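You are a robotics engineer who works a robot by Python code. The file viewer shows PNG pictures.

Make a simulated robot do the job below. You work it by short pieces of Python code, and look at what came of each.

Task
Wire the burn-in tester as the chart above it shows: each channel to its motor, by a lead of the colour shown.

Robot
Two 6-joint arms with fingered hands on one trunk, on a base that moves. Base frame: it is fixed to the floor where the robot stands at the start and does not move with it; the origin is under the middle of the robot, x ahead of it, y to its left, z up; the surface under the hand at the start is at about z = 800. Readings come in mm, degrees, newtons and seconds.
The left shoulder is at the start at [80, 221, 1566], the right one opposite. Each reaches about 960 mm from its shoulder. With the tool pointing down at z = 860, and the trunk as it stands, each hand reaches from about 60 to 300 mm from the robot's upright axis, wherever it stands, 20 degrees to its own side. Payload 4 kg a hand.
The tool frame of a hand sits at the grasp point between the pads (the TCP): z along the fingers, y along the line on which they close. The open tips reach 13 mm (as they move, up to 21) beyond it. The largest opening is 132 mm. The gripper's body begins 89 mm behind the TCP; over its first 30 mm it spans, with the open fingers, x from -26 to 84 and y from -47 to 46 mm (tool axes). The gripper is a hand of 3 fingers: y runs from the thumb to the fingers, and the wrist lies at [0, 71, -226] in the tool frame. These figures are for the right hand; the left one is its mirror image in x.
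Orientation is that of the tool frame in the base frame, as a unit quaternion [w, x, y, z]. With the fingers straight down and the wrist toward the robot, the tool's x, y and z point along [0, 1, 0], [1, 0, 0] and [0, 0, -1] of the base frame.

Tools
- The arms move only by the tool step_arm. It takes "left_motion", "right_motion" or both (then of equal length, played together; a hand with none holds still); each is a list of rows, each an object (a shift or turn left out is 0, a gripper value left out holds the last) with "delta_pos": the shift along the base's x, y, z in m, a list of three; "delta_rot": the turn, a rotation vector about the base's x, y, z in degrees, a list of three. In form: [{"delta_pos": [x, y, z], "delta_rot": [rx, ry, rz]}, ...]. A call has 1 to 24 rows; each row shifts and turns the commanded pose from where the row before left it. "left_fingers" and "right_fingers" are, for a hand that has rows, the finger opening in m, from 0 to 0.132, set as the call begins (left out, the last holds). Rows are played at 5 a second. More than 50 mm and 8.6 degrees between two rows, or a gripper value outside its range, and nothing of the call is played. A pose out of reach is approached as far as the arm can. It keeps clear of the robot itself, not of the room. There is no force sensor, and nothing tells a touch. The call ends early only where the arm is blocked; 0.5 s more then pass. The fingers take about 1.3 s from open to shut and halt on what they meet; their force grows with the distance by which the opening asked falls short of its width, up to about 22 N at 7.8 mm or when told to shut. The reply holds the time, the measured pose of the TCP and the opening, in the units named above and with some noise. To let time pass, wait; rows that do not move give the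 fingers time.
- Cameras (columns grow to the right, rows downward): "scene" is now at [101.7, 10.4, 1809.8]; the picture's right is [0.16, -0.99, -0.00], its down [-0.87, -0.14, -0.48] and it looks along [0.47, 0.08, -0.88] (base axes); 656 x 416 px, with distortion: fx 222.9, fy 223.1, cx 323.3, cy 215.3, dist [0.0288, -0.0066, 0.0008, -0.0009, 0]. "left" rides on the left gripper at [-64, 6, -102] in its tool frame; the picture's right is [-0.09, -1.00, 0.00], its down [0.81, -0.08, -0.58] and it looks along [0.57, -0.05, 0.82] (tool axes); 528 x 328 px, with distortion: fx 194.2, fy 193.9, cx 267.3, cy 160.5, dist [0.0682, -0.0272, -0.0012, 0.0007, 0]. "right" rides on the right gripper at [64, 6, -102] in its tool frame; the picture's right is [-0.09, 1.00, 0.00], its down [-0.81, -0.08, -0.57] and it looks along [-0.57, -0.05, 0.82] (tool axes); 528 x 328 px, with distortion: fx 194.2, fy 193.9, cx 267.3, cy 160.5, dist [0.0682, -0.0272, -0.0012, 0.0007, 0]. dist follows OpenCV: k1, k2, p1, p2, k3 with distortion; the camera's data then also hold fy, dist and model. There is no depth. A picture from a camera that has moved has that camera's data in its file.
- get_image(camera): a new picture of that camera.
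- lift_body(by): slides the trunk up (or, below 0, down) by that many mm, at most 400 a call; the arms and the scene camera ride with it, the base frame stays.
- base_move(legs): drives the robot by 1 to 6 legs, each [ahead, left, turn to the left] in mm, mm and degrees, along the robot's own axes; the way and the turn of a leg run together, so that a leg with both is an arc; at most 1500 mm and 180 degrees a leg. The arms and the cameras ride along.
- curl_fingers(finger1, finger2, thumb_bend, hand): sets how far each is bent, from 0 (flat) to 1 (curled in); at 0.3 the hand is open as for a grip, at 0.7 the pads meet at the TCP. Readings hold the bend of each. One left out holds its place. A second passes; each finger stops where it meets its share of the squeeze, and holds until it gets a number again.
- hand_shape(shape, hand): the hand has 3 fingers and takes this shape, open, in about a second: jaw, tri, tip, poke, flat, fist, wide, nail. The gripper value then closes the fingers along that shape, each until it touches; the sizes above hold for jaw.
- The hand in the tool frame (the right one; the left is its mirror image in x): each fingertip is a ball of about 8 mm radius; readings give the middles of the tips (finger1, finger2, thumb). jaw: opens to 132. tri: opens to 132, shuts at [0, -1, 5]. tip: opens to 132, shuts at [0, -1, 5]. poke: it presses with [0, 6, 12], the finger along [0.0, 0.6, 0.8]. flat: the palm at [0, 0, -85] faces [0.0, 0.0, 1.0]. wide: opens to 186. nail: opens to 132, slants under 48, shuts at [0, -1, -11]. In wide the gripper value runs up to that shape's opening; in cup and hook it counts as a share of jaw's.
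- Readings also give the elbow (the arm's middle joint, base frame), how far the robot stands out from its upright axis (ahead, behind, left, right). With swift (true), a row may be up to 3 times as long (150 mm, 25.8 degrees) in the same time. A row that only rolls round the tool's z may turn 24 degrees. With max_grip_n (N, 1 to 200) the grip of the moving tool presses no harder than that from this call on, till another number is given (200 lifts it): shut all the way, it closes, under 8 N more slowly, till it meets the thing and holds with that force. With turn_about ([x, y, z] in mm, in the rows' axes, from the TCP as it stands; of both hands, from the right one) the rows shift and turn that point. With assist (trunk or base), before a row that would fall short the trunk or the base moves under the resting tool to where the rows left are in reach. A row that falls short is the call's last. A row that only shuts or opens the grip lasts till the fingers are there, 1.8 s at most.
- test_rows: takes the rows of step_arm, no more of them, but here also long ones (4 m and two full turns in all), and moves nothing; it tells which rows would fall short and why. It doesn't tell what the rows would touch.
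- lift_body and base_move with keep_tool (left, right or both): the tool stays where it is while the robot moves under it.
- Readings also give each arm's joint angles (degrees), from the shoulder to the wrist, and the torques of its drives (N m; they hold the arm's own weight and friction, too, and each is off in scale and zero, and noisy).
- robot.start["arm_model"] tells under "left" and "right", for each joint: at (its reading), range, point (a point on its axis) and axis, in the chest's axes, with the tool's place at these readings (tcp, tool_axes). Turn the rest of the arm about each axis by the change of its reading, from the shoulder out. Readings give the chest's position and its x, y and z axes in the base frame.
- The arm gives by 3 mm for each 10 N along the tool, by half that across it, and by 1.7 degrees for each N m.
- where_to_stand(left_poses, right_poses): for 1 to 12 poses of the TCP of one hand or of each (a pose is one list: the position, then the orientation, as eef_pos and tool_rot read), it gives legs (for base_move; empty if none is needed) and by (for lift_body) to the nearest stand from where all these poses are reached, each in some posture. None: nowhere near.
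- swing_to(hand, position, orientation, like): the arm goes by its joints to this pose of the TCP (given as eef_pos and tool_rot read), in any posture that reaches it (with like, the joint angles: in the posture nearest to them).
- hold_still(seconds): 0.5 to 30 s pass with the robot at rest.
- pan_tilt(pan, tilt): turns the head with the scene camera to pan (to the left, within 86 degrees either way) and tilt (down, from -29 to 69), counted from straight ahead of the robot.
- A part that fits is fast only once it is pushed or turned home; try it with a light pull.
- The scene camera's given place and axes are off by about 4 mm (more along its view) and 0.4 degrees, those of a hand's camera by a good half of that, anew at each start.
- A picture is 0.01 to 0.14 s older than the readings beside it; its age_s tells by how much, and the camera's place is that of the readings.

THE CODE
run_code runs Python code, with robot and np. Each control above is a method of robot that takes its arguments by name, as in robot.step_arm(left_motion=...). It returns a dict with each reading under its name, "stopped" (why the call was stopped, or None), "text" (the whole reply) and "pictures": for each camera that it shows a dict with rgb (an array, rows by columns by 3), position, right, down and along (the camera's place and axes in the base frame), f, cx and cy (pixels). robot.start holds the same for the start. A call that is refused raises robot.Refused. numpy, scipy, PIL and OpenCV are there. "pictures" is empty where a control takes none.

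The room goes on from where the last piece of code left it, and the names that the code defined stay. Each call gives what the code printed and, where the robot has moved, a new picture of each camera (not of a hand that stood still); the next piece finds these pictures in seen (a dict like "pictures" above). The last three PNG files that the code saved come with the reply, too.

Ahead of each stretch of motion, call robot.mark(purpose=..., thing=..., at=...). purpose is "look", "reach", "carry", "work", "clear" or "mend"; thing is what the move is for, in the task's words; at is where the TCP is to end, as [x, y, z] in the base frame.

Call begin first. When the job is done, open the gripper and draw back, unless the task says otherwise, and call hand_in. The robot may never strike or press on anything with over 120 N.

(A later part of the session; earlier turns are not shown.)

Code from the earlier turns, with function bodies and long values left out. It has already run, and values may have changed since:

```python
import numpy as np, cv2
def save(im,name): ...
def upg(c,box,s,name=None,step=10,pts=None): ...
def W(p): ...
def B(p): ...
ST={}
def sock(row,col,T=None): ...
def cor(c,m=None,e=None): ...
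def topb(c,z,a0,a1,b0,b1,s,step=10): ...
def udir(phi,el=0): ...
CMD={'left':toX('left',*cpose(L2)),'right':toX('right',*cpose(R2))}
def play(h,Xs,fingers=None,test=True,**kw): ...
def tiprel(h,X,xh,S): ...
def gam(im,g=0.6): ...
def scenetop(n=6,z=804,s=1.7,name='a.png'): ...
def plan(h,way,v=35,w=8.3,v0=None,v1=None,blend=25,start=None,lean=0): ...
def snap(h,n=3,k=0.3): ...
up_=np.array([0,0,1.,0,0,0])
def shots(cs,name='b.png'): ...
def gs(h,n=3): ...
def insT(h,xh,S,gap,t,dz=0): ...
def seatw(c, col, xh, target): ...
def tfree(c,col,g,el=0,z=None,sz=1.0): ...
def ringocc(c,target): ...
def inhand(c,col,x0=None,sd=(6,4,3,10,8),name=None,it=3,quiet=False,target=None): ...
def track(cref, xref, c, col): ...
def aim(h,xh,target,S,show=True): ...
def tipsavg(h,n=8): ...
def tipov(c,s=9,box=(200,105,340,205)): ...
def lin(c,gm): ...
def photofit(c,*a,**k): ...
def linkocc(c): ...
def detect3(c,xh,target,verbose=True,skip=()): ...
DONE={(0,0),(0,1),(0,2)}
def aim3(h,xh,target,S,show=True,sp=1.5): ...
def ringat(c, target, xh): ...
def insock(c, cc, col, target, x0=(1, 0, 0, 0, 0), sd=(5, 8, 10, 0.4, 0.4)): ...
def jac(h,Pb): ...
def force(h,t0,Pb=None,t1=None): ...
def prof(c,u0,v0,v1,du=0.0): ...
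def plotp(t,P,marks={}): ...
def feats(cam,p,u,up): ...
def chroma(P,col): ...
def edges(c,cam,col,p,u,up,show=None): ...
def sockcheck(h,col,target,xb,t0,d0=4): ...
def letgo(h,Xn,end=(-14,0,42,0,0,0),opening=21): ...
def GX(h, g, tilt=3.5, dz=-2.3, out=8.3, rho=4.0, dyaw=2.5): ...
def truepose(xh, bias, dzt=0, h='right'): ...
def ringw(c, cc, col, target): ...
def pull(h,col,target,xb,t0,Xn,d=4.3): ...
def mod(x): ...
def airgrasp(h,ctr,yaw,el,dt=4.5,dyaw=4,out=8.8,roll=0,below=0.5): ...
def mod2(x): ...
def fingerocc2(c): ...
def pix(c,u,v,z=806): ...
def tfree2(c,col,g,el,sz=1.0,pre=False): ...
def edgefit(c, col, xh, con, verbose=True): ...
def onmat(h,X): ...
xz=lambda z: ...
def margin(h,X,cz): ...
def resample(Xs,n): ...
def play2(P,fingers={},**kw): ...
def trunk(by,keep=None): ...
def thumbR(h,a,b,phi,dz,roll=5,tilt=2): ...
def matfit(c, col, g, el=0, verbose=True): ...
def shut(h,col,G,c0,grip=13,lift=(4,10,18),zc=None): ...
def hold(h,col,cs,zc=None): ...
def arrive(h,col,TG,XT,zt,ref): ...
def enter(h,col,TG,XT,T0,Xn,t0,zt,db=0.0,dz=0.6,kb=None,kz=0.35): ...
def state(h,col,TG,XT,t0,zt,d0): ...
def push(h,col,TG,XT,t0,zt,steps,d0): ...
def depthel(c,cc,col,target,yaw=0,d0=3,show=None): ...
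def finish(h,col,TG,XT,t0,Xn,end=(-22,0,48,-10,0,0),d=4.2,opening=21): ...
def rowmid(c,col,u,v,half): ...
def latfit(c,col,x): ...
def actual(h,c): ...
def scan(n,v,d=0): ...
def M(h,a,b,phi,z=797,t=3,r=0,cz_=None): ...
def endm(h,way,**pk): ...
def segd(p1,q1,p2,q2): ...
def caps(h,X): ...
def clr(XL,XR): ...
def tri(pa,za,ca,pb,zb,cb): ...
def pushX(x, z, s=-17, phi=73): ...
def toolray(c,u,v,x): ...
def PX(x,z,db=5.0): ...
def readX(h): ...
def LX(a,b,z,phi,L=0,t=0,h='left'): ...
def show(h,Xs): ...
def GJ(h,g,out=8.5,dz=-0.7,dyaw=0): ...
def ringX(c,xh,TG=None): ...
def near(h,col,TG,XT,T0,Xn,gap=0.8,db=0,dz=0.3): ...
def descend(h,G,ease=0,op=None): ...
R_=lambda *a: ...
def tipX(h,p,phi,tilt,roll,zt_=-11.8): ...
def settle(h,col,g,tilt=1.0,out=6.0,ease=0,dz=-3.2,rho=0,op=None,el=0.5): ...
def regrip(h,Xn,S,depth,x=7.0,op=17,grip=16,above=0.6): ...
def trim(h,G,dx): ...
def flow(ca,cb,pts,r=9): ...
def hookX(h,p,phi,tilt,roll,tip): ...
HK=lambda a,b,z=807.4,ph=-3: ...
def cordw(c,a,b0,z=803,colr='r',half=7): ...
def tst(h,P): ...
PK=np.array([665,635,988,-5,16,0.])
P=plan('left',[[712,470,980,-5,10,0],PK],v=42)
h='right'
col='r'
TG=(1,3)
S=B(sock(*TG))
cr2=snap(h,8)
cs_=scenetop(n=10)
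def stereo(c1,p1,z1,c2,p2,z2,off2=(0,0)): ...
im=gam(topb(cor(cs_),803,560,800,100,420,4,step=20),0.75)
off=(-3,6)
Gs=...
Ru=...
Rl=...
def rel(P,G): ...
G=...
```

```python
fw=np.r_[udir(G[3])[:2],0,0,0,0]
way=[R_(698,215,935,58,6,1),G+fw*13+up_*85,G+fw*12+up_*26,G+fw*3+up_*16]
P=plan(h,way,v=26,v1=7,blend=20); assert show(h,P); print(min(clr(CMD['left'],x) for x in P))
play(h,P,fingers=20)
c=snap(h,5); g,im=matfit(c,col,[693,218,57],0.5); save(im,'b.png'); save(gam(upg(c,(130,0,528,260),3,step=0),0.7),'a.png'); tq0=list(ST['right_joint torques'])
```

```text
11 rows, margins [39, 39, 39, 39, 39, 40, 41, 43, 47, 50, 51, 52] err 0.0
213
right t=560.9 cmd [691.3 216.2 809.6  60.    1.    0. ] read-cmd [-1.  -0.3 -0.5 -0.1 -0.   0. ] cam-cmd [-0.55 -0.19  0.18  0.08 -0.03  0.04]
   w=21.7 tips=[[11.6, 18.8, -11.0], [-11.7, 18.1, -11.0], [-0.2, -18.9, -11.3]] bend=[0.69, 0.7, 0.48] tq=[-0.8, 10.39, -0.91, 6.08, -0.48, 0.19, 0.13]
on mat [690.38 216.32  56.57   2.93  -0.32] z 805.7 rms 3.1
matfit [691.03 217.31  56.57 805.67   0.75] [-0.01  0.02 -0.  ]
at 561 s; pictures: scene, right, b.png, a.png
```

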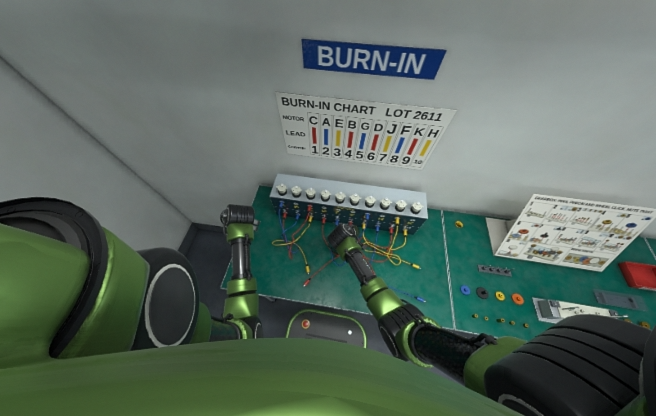

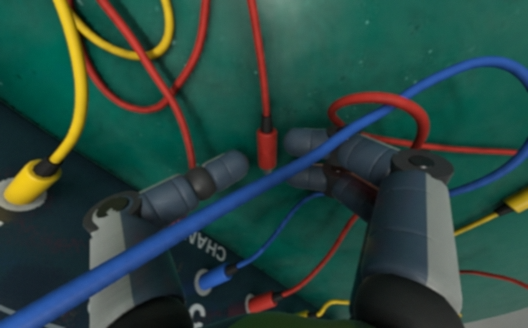

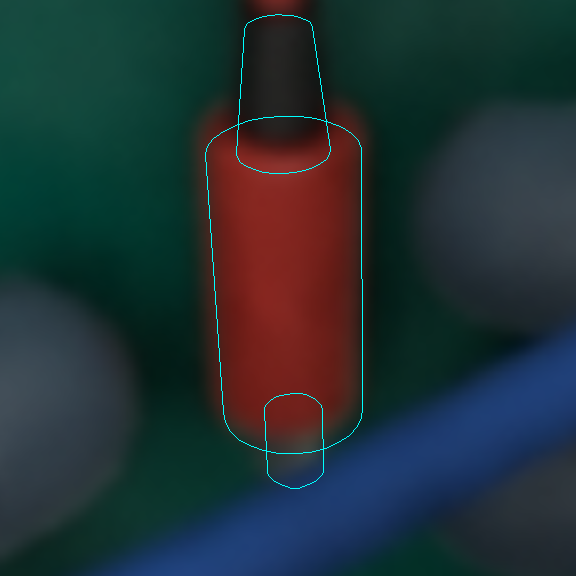

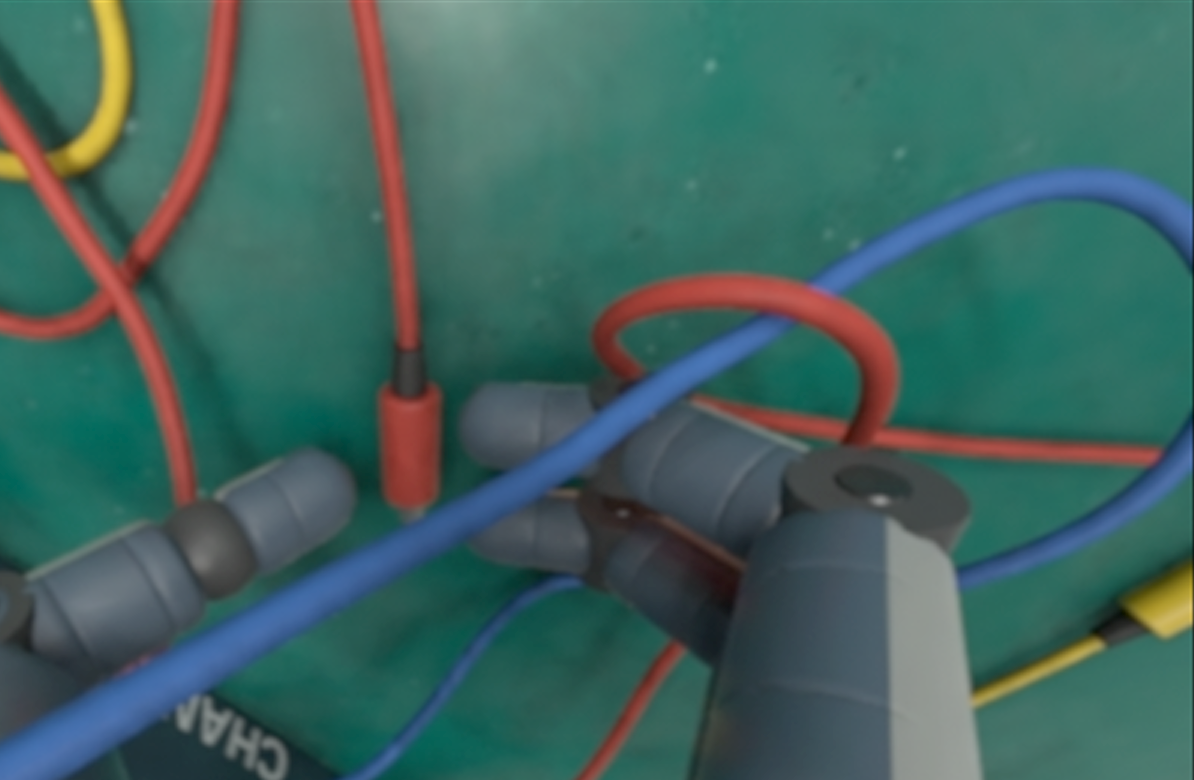

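```python
G,c0=settle(h,col,g,tilt=1,out=5.7,el=0.5); force(h,tq0); save(gam(upg(c0,(130,0,528,260),3,step=0),0.7),'a.png')
```

```text
right t=561.7 cmd [687.7 212.9 801.6  59.6   1.    0. ] read-cmd [ 0.1  0.5 -0.3  0.  -0.   0. ] cam-cmd [-0.03  1.23 -0.77 -0.03 -0.07  0.14]
   w=21.7 tips=[[11.6, 18.8, -11.0], [-11.7, 18.1, -11.0], [-0.2, -18.9, -11.3]] bend=[0.69, 0.7, 0.48] tq=[-1.0, 10.25, -1.04, 6.1, -0.51, 0.05, 0.09]
on mat [691.06 216.52  56.05   3.25  -0.35] z 805.7 rms 3.2
matfit [691.66 217.41  56.05 805.68   0.79] [-0.01  0.04 -0.  ]
right t=562.8 cmd [688.3 213.  793.6  59.    1.    0. ] read-cmd [ 0.3 -0.1  4.1 -0.1 -0.  -0.3] cam-cmd [ 2.31 -0.72  4.08 -0.1  -0.16 -0.39]
   w=21.4 tips=[[11.7, 18.5, -10.8], [-11.7, 18.1, -11.0], [-0.3, -18.6, -13.3]] bend=[0.7, 0.7, 0.48] tq=[-2.11, 7.56, -0.75, 3.02, 0.77, 0.16, 0.23]
inhand [ 6.11  0.74 -6.31 -3.33 -3.23] rms 2.6
edgefit [ 5.63  0.74 -7.91 -3.33  0.02] tip z -7.9 [ 0.02 -0.08  0.01  0.  ]
at [690.62 212.27 798.09  58.95   0.84  -0.39]
force by hand [-1.6  2.7 -8.1] resid [-0.13 -0.69  0.11 -0.02  0.08 -0.09]
at 563 s; pictures: scene, right, b.png, a.png
```

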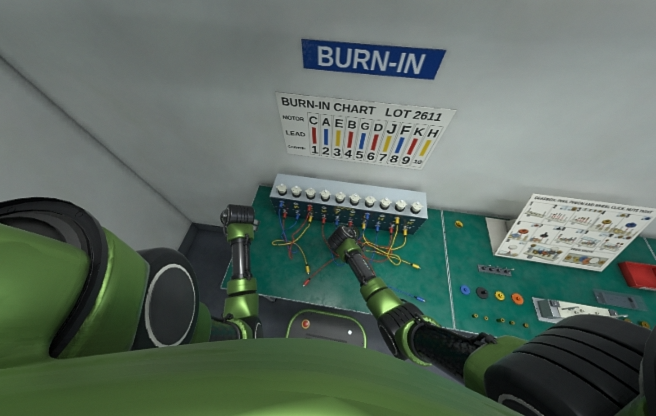

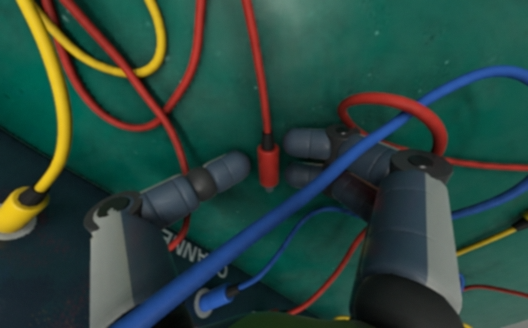

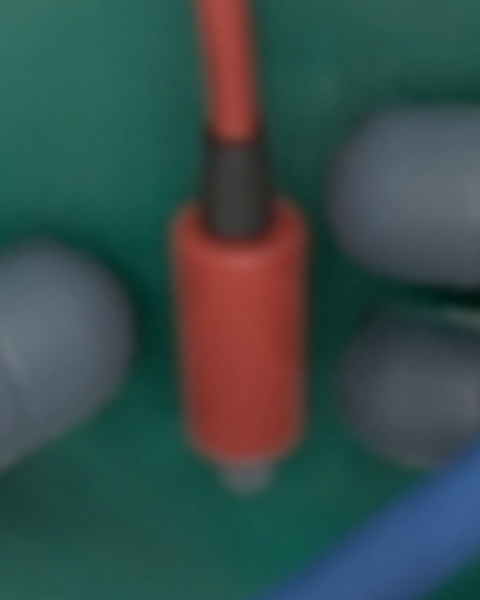

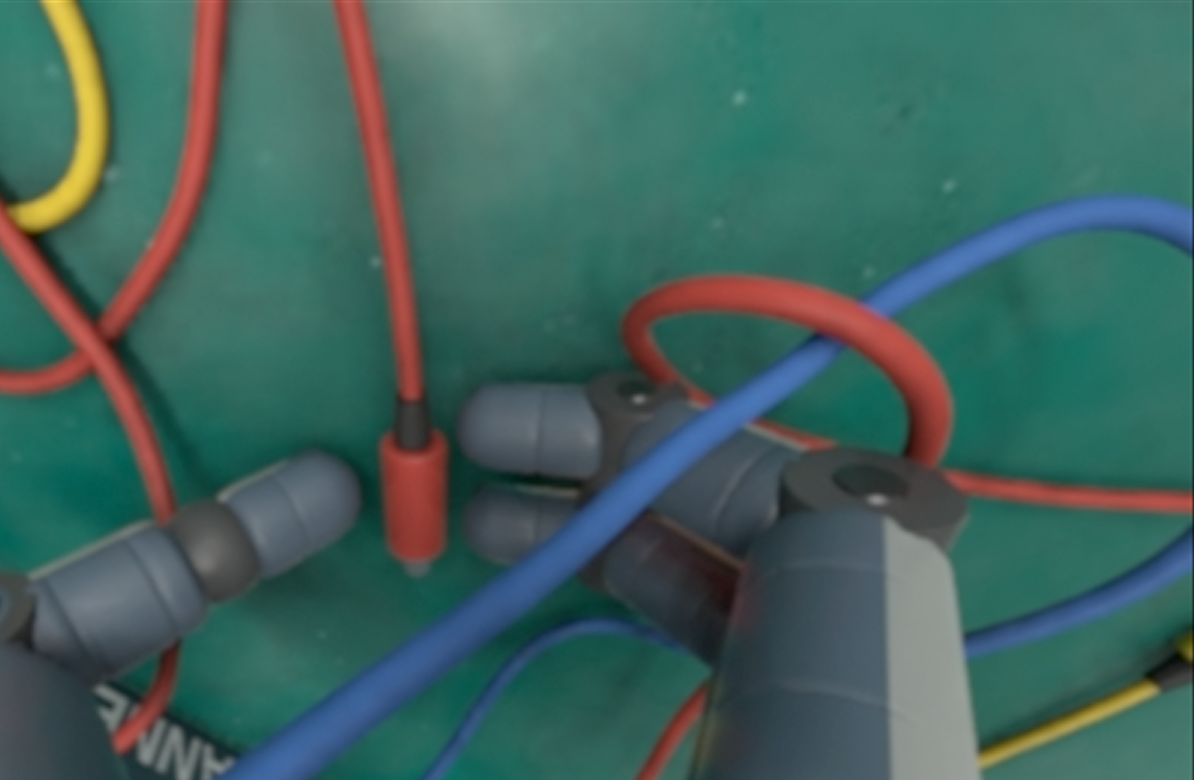

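```python
XT,zt,cs=shut(h,col,G,c0,lift=(4,9,15)); XT=latfit(cs[2],col,XT); print(XT,zt)
```

```text
right t=563.7 cmd [688.3 213.  793.6  59.    1.    0. ] read-cmd [-0.   0.5  4.8 -0.1  0.  -0.1] cam-cmd [ 1.49  0.71  4.05 -0.02 -0.01 -0.34]
   w=7.8 tips=[[12.0, 10.4, -10.2], [-11.8, 10.2, -9.8], [-0.2, -14.5, -13.1]] bend=[0.73, 0.73, 0.53] tq=[-1.14, 6.38, -0.78, 2.65, 0.39, 0.02, 0.11]
right t=564.8 cmd [688.3 213.  808.6  59.    1.    0. ] read-cmd [-0.7 -0.1  0.4 -0.1 -0.2  0.2] cam-cmd [-0.5  -0.19 -0.17  0.01 -0.07  0.07]
   w=7.6 tips=[[11.8, 9.7, -11.5], [-11.7, 10.7, -10.8], [0.0, -12.5, -12.5]] bend=[0.74, 0.74, 0.54] tq=[-0.67, 10.15, -1.1, 6.66, -0.34, 0.03, 0.01]
height read 798.1
inhand [ 5.31 -1.5  -6.69 -3.55 -2.53] rms 3.9
inhand [ 6.06 -1.57 -6.73 -5.29 -3.57] rms 3.5
edgefit [ 5.32 -1.5  -7.75 -3.55 -0.27] tip z -7.8 [ 0.05 -0.17  0.01  0.  ]
edgefit [ 5.73 -1.57 -8.09 -5.29 -0.7 ] tip z -8.3 [-0.    0.02 -0.    0.  ]
latfit [ 5.73 -1.52 -8.09 -6.05 -0.7 ] widths 8.4 14.9
[ 5.73 -1.52 -8.09 -6.05 -0.7 ] -8.023038064668524
at 565 s; pictures: scene, right, b.png
```

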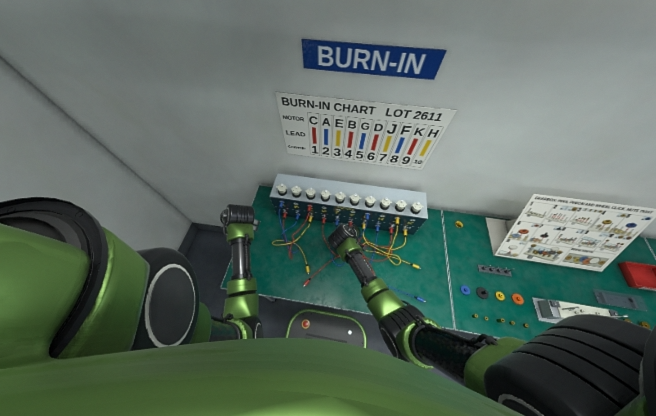

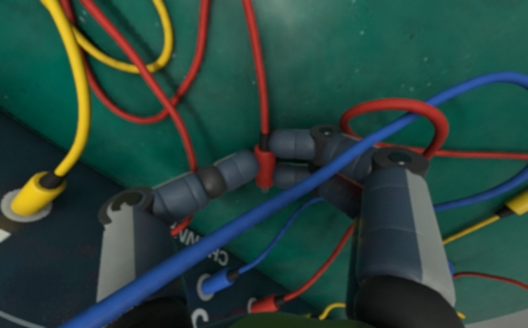

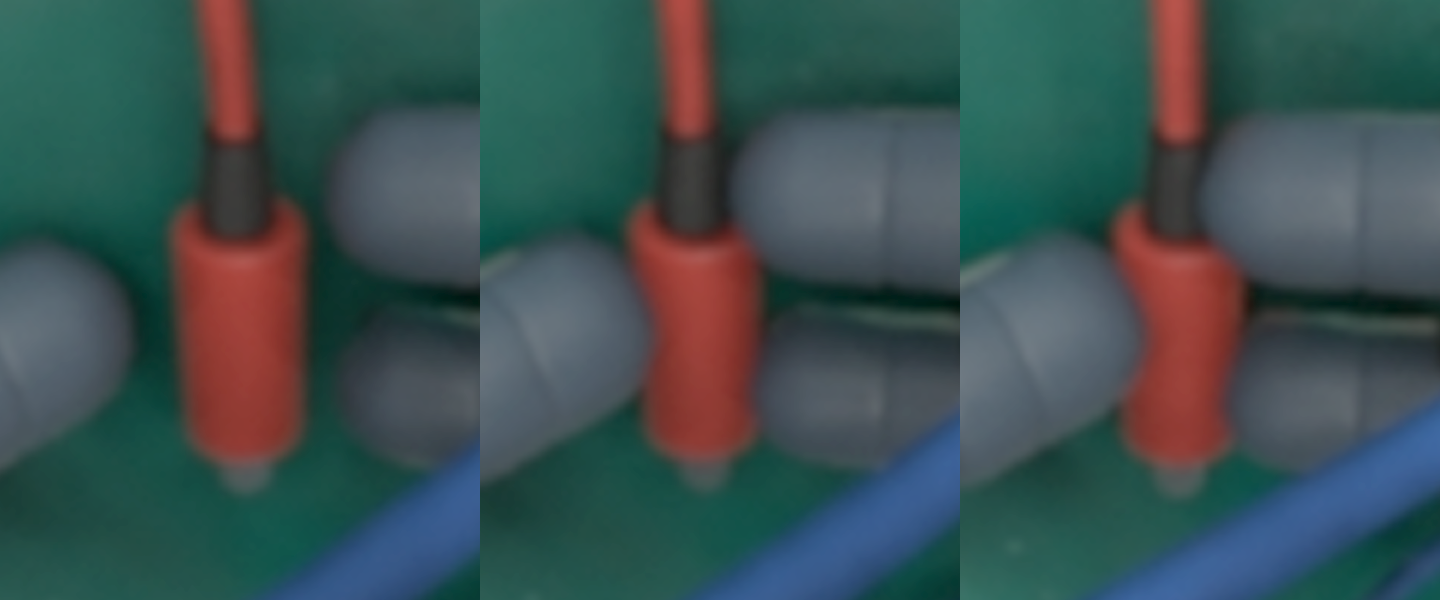

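```python
zt=-8.4; XT=edgefit(cs[2],col,XT,xz(zt)); XT=latfit(cs[2],col,XT); T0=1.6; F=insT(h,XT,S,5,T0,0.6); print(F)
P1=plan(h,[[692,232,833,60,8,0],[705,290,893,64,28,0]],v=18,v0=8,v1=12); assert show(h,P1)
P2=plan(h,[[722,362,978,66,36,0],[728,347,952,35,20,0],F+[-24,0,2,4,4,0],F],v=18,v0=12,v1=5,start=P1[-1],blend=10); print(show(h,P2),min(clr(CMD['left'],x) for x in P2))
robot.mark(purpose='carry',thing='red lead from channel 6 to motor D',at=W(F[:3]).round().tolist())
play(h,P1); c=gs(h,4); shots((cs[2],c)); xe=edgefit(c,col,XT,xz(zt)); cs_=scenetop()
```

```text
edgefit [ 5.45 -1.52 -8.43 -6.05 -0.32] tip z -8.5 [-0.01  0.03 -0.    0.  ]
latfit [ 5.45 -1.48 -8.43 -6.09 -0.32] widths 8.4 14.9
[762.57 336.65 925.89   6.2    1.6    0.  ]
8 rows, margins [52, 52, 53, 55, 57, 59, 60, 58, 57] err 0.0
17 rows, margins [57, 56, 54, 53, 52, 52, 51, 51, 49, 41, 34, 27, 22, 17, 13, 12, 13, 14] err 0.0
True 92
right t=566.9 cmd [705. 290. 893.  64.  28.   0.] read-cmd [ 0.1 -2.6 -2.4 -0.1  0.   0. ] cam-cmd [-0.6   0.41 -1.16  0.1  -0.07  0.18]
   w=7.5 tips=[[11.8, 9.7, -11.5], [-11.7, 10.7, -10.8], [0.0, -12.5, -12.5]] bend=[0.74, 0.74, 0.54] tq=[-0.26, 8.4, -0.86, 7.49, -0.12, 0.62, 0.21]
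edgefit [ 5.36 -1.48 -8.44 -6.09 -0.41] tip z -8.6 [ 0.13 -0.43  0.03 -0.  ]
at 567 s; pictures: scene, right, b.png, a.png
```

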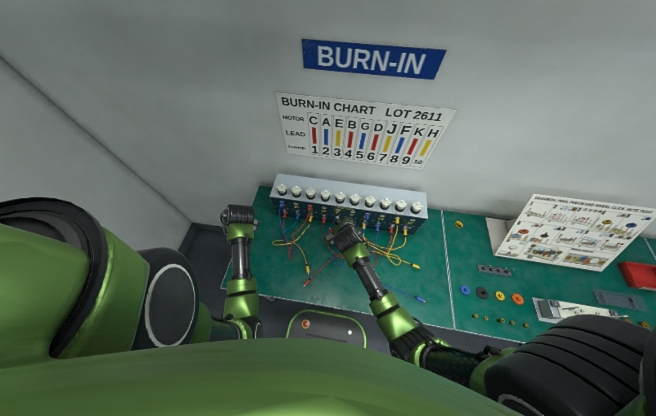

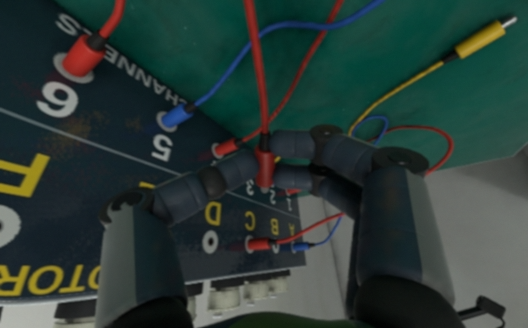

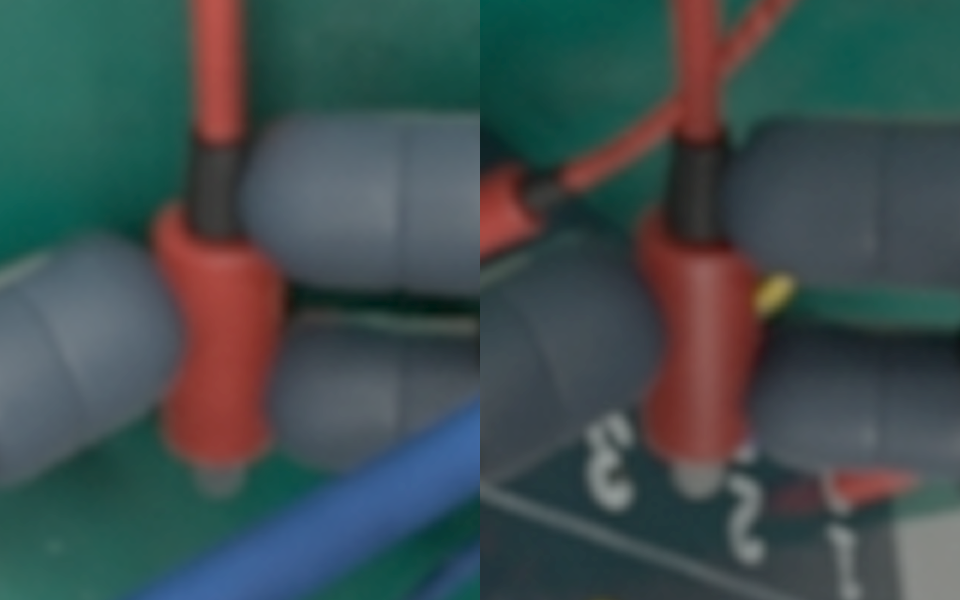

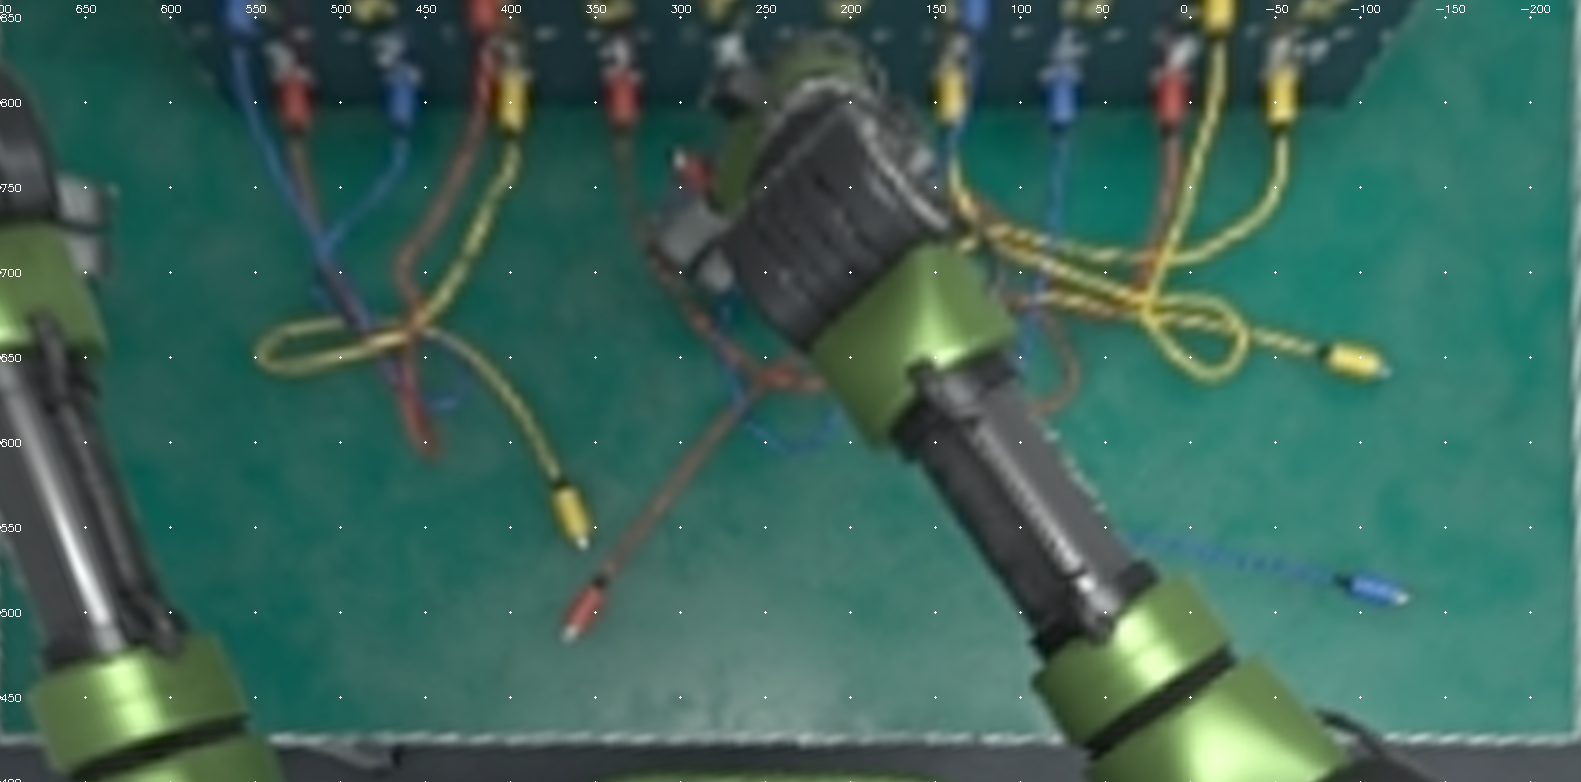

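```python
P2=plan(h,[[720,356,966,64,33,0],[728,346,948,35,19,0],F+[-22,0,2,4,4,0],F],v=18,v0=12,v1=5,blend=14); assert show(h,P2)
play(h,P2)
c,Xn,xe,t0=arrive(h,col,TG,XT,zt,cs[2])
```

```text
15 rows, margins [57, 56, 55, 54, 53, 52, 53, 45, 37, 30, 24, 18, 14, 12, 13, 14] err 0.0
right t=571.2 cmd [762.6 336.7 925.9   6.2   1.6   0. ] read-cmd [-1.2 -0.8 -1.1  0.3  0.4 -0.2] cam-cmd [-0.63 -1.41 -0.99  0.24  0.21 -0.32]
   w=6.2 tips=[[11.8, 9.7, -11.5], [-11.7, 10.7, -10.8], [-0.2, -12.1, -13.3]] bend=[0.74, 0.74, 0.55] tq=[-0.45, 19.46, -0.72, 6.39, -0.46, -0.29, 0.03]
rings [(1, 2), (1, 4), (1, 6)] actual-cmd [-0.24 -0.45 -0.75  0.31  0.23 -0.17] tip [-5.28 -0.3  -0.04] [0.42 2.15]
edgefit [ 4.68 -1.48 -8.28 -6.09  1.48] tip z -7.7 [ 0.08 -0.26  0.02 -0.  ]
at 571 s; pictures: scene, right, b.png, a.png
```

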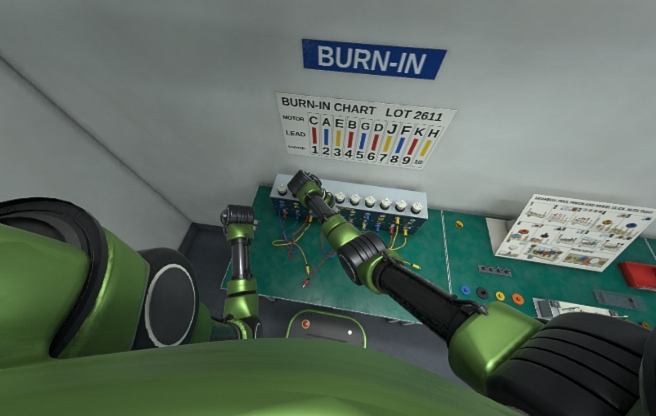

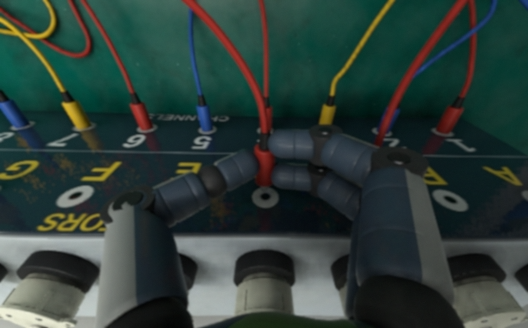

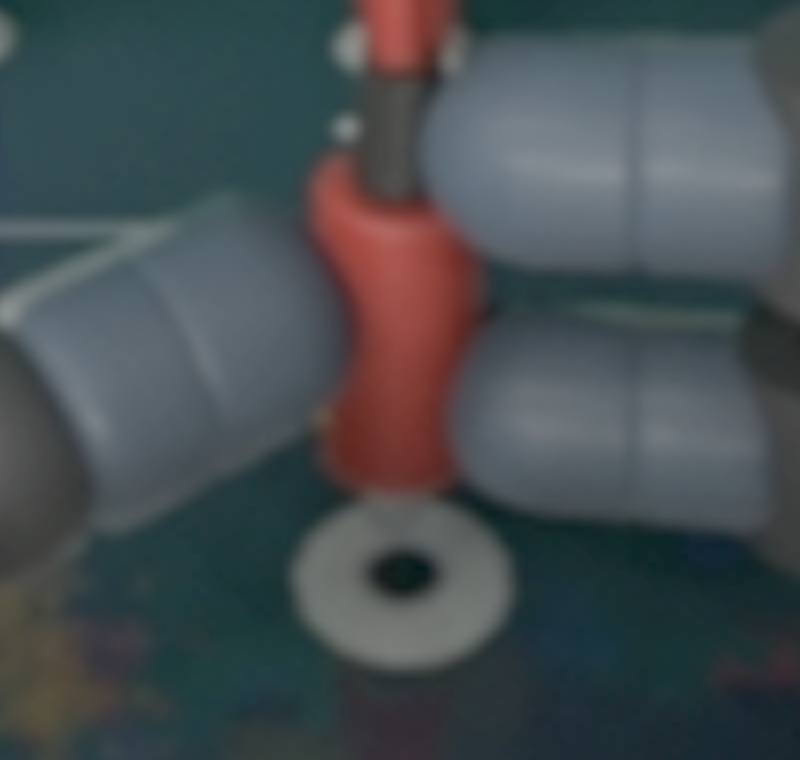

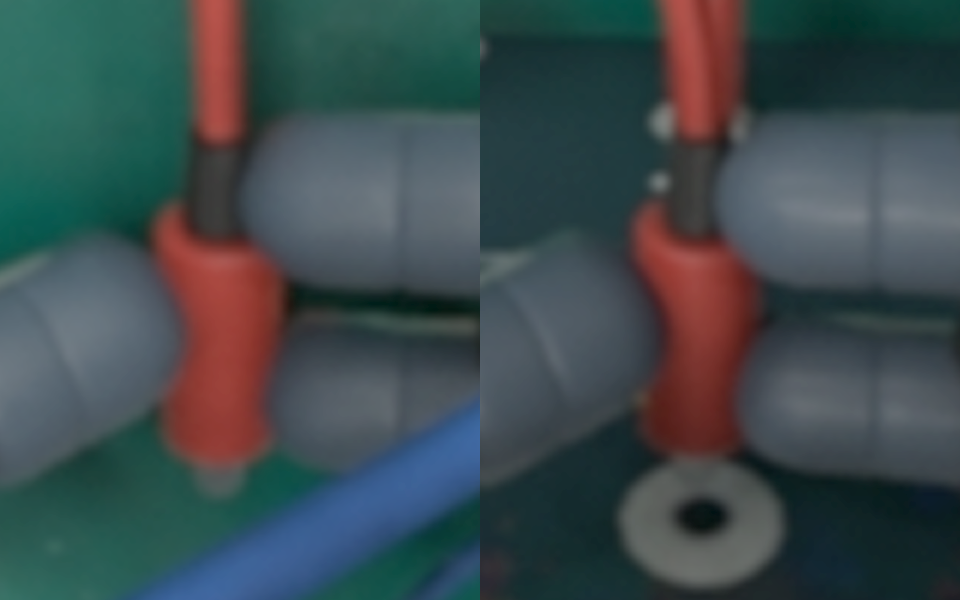

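```python
XT=edgefit(c,col,XT,lambda x:x[2]-12.5*np.sin(np.radians(x[4]))+8.35); XT=latfit(c,col,XT); zt=XT[2]-XT[0]*np.sin(np.radians(XT[4])); print(XT,zt, tiprel(h,Xn,XT,S))
```

```text
edgefit [ 4.85 -1.48 -8.08 -6.09  1.26] tip z -7.6 [ 0.08 -0.27  0.02 -0.  ]
latfit [ 4.85 -1.66 -8.08 -7.14  1.26] widths 10.4 15.5
[ 4.85 -1.66 -8.08 -7.14  1.26] -8.182947603914506 (array([-5.83, -0.93, -0.97]), array([-0.63,  0.58]))
at 571 s; pictures: none, as the robot has not moved
```

```python
XT=np.array([5.0,-1.62,-7.95,-6.6,1.8]); zt=-8.1; T0=3.0
c,Xn=near(h,col,TG,XT,T0,Xn,gap=1,db=0,dz=0.4)
```

```text
right t=572.0 cmd [767.2 336.8 926.3   6.7   3.    0. ] read-cmd [-1.2 -1.1 -0.3 -0.2 -0.1 -0.1] cam-cmd [ 0.94 -0.28  1.39 -0.11 -0.33 -0.24]
   w=6.2 tips=[[11.8, 9.7, -11.5], [-11.7, 10.7, -10.8], [-0.2, -12.1, -13.3]] bend=[0.74, 0.74, 0.55] tq=[-0.28, 20.19, -1.07, 5.94, -0.64, -0.09, 0.16]
rings [(1, 2), (1, 4), (1, 6)] actual-cmd [-0.47 -0.23  0.12 -0.15 -0.34 -0.12] tip [-1.42 -0.27  0.38] [-0.03  0.86]
at 572 s; pictures: scene, right, b.png
```

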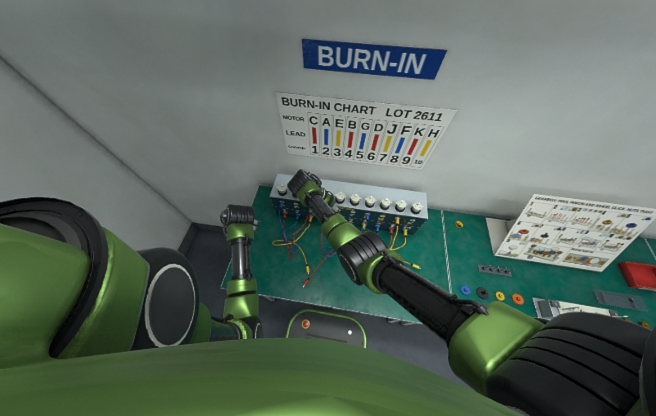

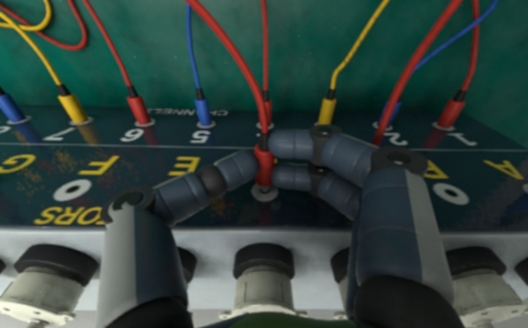

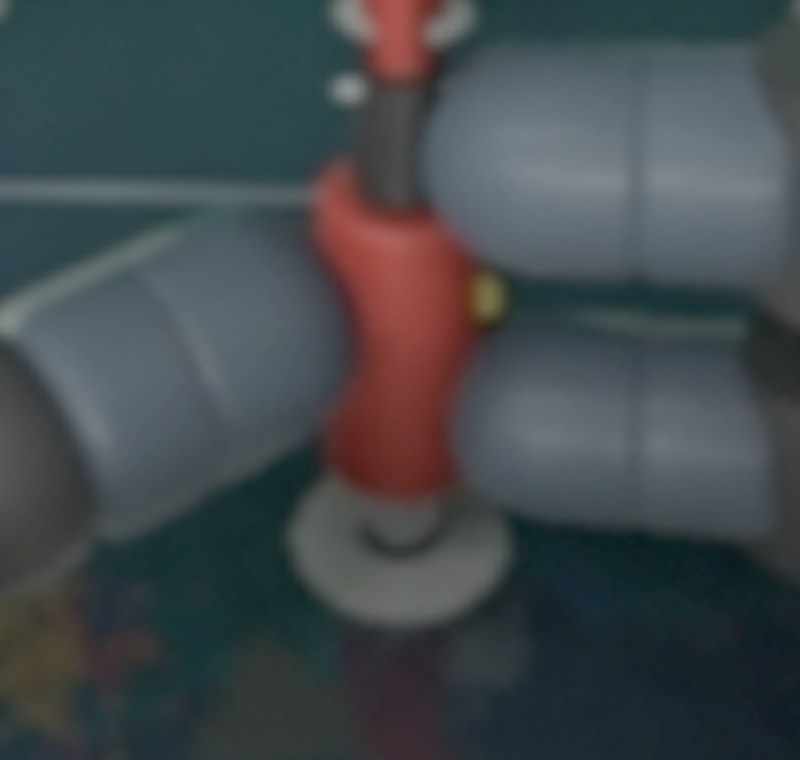

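```python
c,Xn,x=push(h,col,TG,XT,t0,zt,[(1.8,0.05,0.0),(3.7,0.1,0.0)],2)
```

```text
right t=572.9 cmd [770.9 336.9 926.3   6.7   3.    0. ] read-cmd [-0.9 -2.4  0.3 -0.2 -0.1 -0.1] cam-cmd [-0.03 -0.41 -0.51 -0.28 -0.25 -0.25]
   w=6.3 tips=[[11.8, 9.7, -11.5], [-11.7, 10.7, -10.8], [-0.2, -12.1, -13.3]] bend=[0.74, 0.74, 0.55] tq=[0.84, 21.8, -0.83, 6.68, -1.14, 0.37, 0.47]
rings [(1, 2), (1, 6), (1, 4)] actual [769.7 336.3 926.3   6.6   2.8  -0.2] -cmd [-1.2 -0.6 -0.  -0.1 -0.2 -0.2]
force by hand [ 4.5 -0.3 -0.5] resid [ 0.27 -0.79  0.54 -0.    0.03 -0.06]
edges: depth 1.9 el 2.5 resid [ 0.08 -0.24  0.01] front only 1.4
tip [ 1.53 -0.58  0.29] [-0.03  0.95]
edgefit [ 4.71 -1.62 -8.01 -6.6   1.15] tip z -7.6 [ 0.08 -0.26  0.02 -0.  ]
at 573 s; pictures: scene, b.png
```

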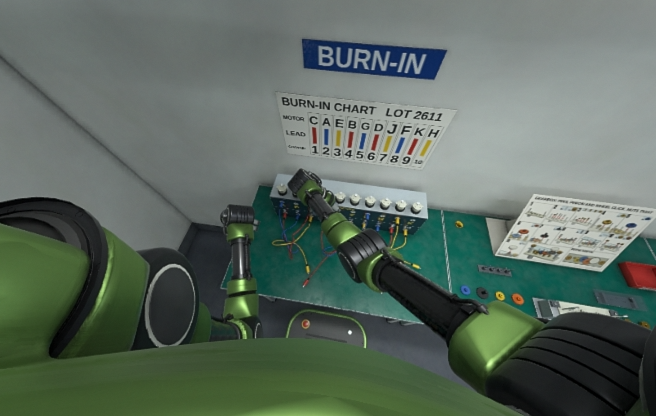

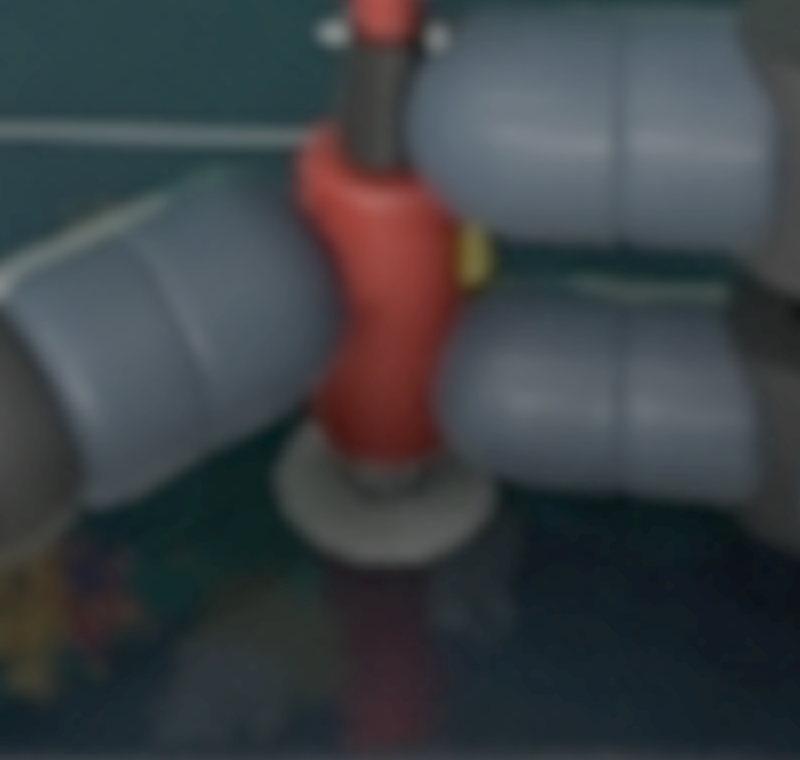

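```python
c,Xn,x=push(h,col,TG,XT,t0,zt,[(2,0.3,0),(4.2,0.5,0)],4)
```

```text
right t=573.8 cmd [775.1 337.4 926.3   6.7   3.    0. ] read-cmd [-3.9 -0.9 -0.2 -0.3 -0.2 -0.3] cam-cmd [-1.45 -1.44  0.09 -0.22 -0.34 -0.32]
   w=6.5 tips=[[11.8, 9.7, -11.5], [-11.7, 10.7, -10.8], [-0.2, -12.1, -13.3]] bend=[0.74, 0.74, 0.55] tq=[1.97, 23.96, -0.91, 7.81, -1.6, 1.18, 0.84]
rings [(1, 2), (1, 6), (1, 4)] actual [772.2 336.8 926.2   6.6   2.7  -0.2] -cmd [-2.9 -0.7 -0.1 -0.1 -0.3 -0.2]
force by hand [ 8.8  0.4 -0.9] resid [ 0.1  -0.96  0.51 -0.05  0.05 -0.09]
edges: depth 4.2 el 2.8 resid [ 0.09 -0.28  0.01] front only 3.7
tip [ 4.09 -0.09  0.16] [-0.    0.87]
edgefit [ 4.46 -1.62 -8.05 -6.6   0.69] tip z -7.8 [ 0.08 -0.25  0.02 -0.  ]
at 574 s; pictures: scene, b.png
```

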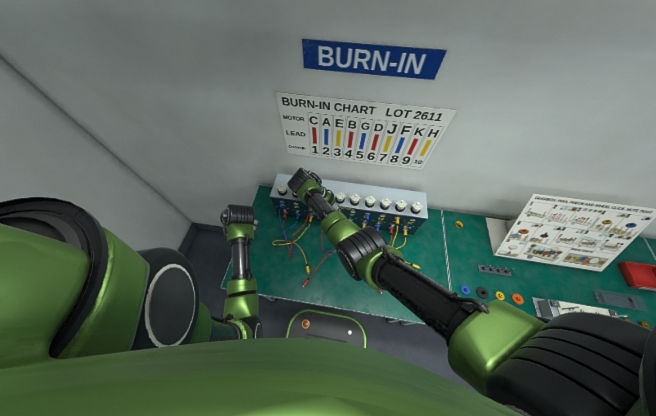

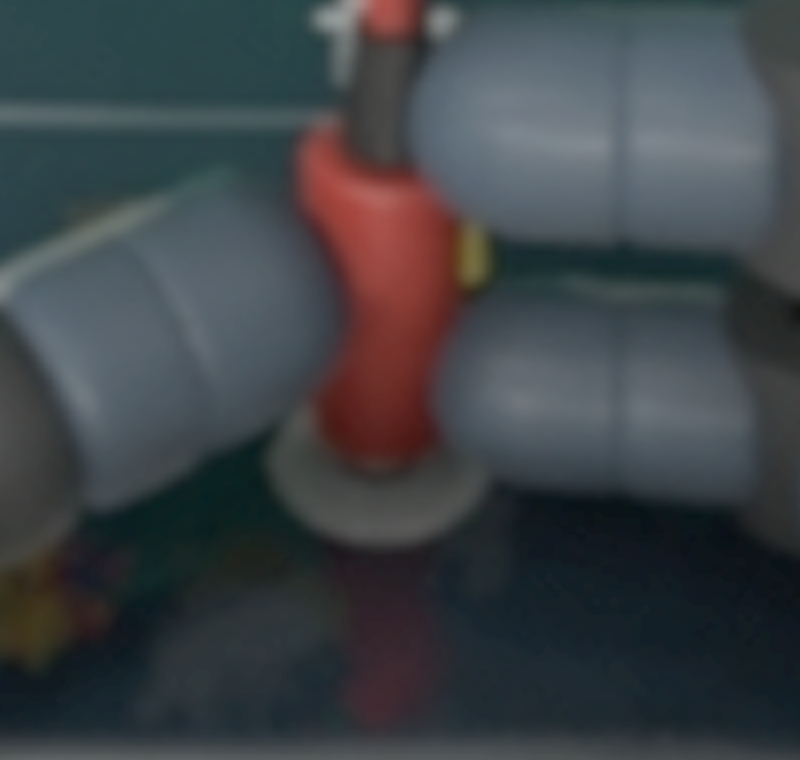

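```python
c,Xn,x=push(h,col,TG,XT,t0,zt,[(2,0.1,0),(4,0.2,0.1),(5.8,0.2,0.1)],7.5); seatw(c,col,XT+[-0.8,0,0,0,0],TG)
```

```text
right t=574.6 cmd [780.9 337.6 926.4   6.7   3.    0. ] read-cmd [-4.9 -1.2  0.4 -0.3 -0.4 -0.4] cam-cmd [-2.31 -1.5  -0.43 -0.22 -0.36 -0.45]
   w=6.5 tips=[[11.8, 9.7, -11.5], [-12.4, 8.4, -10.9], [-0.2, -12.1, -13.3]] bend=[0.74, 0.74, 0.55] tq=[2.8, 24.68, -0.95, 7.83, -2.04, 1.39, 1.02]
rings [(1, 2), (1, 6), (1, 4)] actual [776.6 336.8 925.9   6.6   2.6  -0.2] -cmd [-4.3 -0.8 -0.5 -0.1 -0.4 -0.2]
force by hand [10.8 -0.4 -1.2] resid [ 0.3  -1.24  0.77 -0.02  0.05 -0.1 ]
edges: depth 7.7 el 1.6 resid [ 0.1  -0.29  0.01] front only 7.5
tip [ 8.44 -0.06 -0.12] [0.   0.85]
edgefit [ 4.31 -1.62 -8.04 -6.6   0.83] tip z -7.7 [ 0.09 -0.29  0.02 -0.  ]
ring shows 4.75 mm
at 575 s; pictures: scene, right, b.png
```

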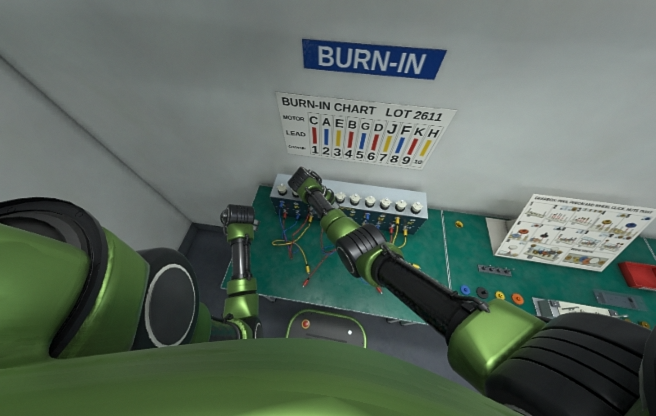

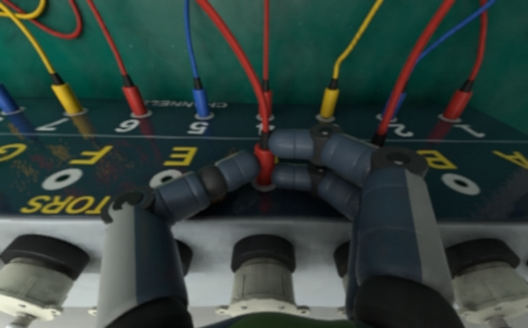

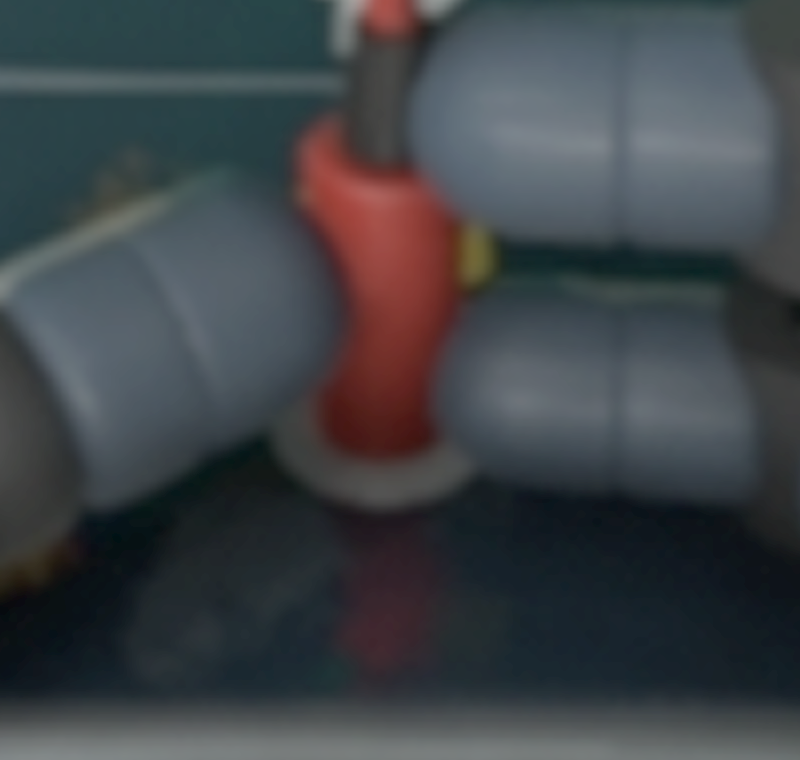

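```python
XT[0]=4.4
c,Xn2,x=pull(h,col,TG,XT,t0,Xn,d=3.2); w=seatw(c,col,XT,TG)
if x is not None and x[0]>7.2 and w<4.9:
    DONE.add(TG); letgo(h,Xn2,(-36,0,38,0,6,0),21); print('let go')
    c=snap(h,6); cs_=scenetop(n=8)
```

```text
right t=575.5 cmd [773.4 336.8 925.1   6.7   3.    0. ] read-cmd [ 2.3  0.   1.3 -0.5  0.  -0.2] cam-cmd [ 2.2  -0.51  0.63 -0.3  -0.13 -0.32]
   w=6.9 tips=[[11.8, 9.7, -11.5], [-12.4, 8.4, -10.9], [-0.2, -12.1, -13.3]] bend=[0.74, 0.74, 0.55] tq=[-2.08, 18.16, -0.99, 4.88, 0.32, -0.67, -0.19]
rings [(1, 2), (1, 6), (1, 4)] actual [775.6 337.1 925.8   6.5   2.9  -0.1] -cmd [ 2.2  0.3  0.6 -0.2 -0.1 -0.1]
force by hand [-3.1  0.9 -1.6] resid [ 0.17 -0.69  0.43 -0.03  0.04 -0.09]
edges: depth 7.6 el 2.1 resid [ 0.11 -0.34  0.02] front only 7.3
ring shows 4.84 mm
let go
right t=578.2 cmd [739.1 336.8 963.8   6.7   9.    0. ] read-cmd [ 0.   0.1  0.4 -0.2 -0.3  0.3] cam-cmd [ 0.32 -0.41  0.27 -0.22 -0.22  0.06]
   w=20.8 tips=[[12.2, 18.5, -11.3], [-11.9, 18.9, -10.7], [0.2, -20.2, -12.3]] bend=[0.69, 0.7, 0.48] tq=[-0.89, 16.97, -0.93, 6.67, -0.53, -0.22, 0.04]
at 578 s; pictures: scene, right, b.png, a.png
```

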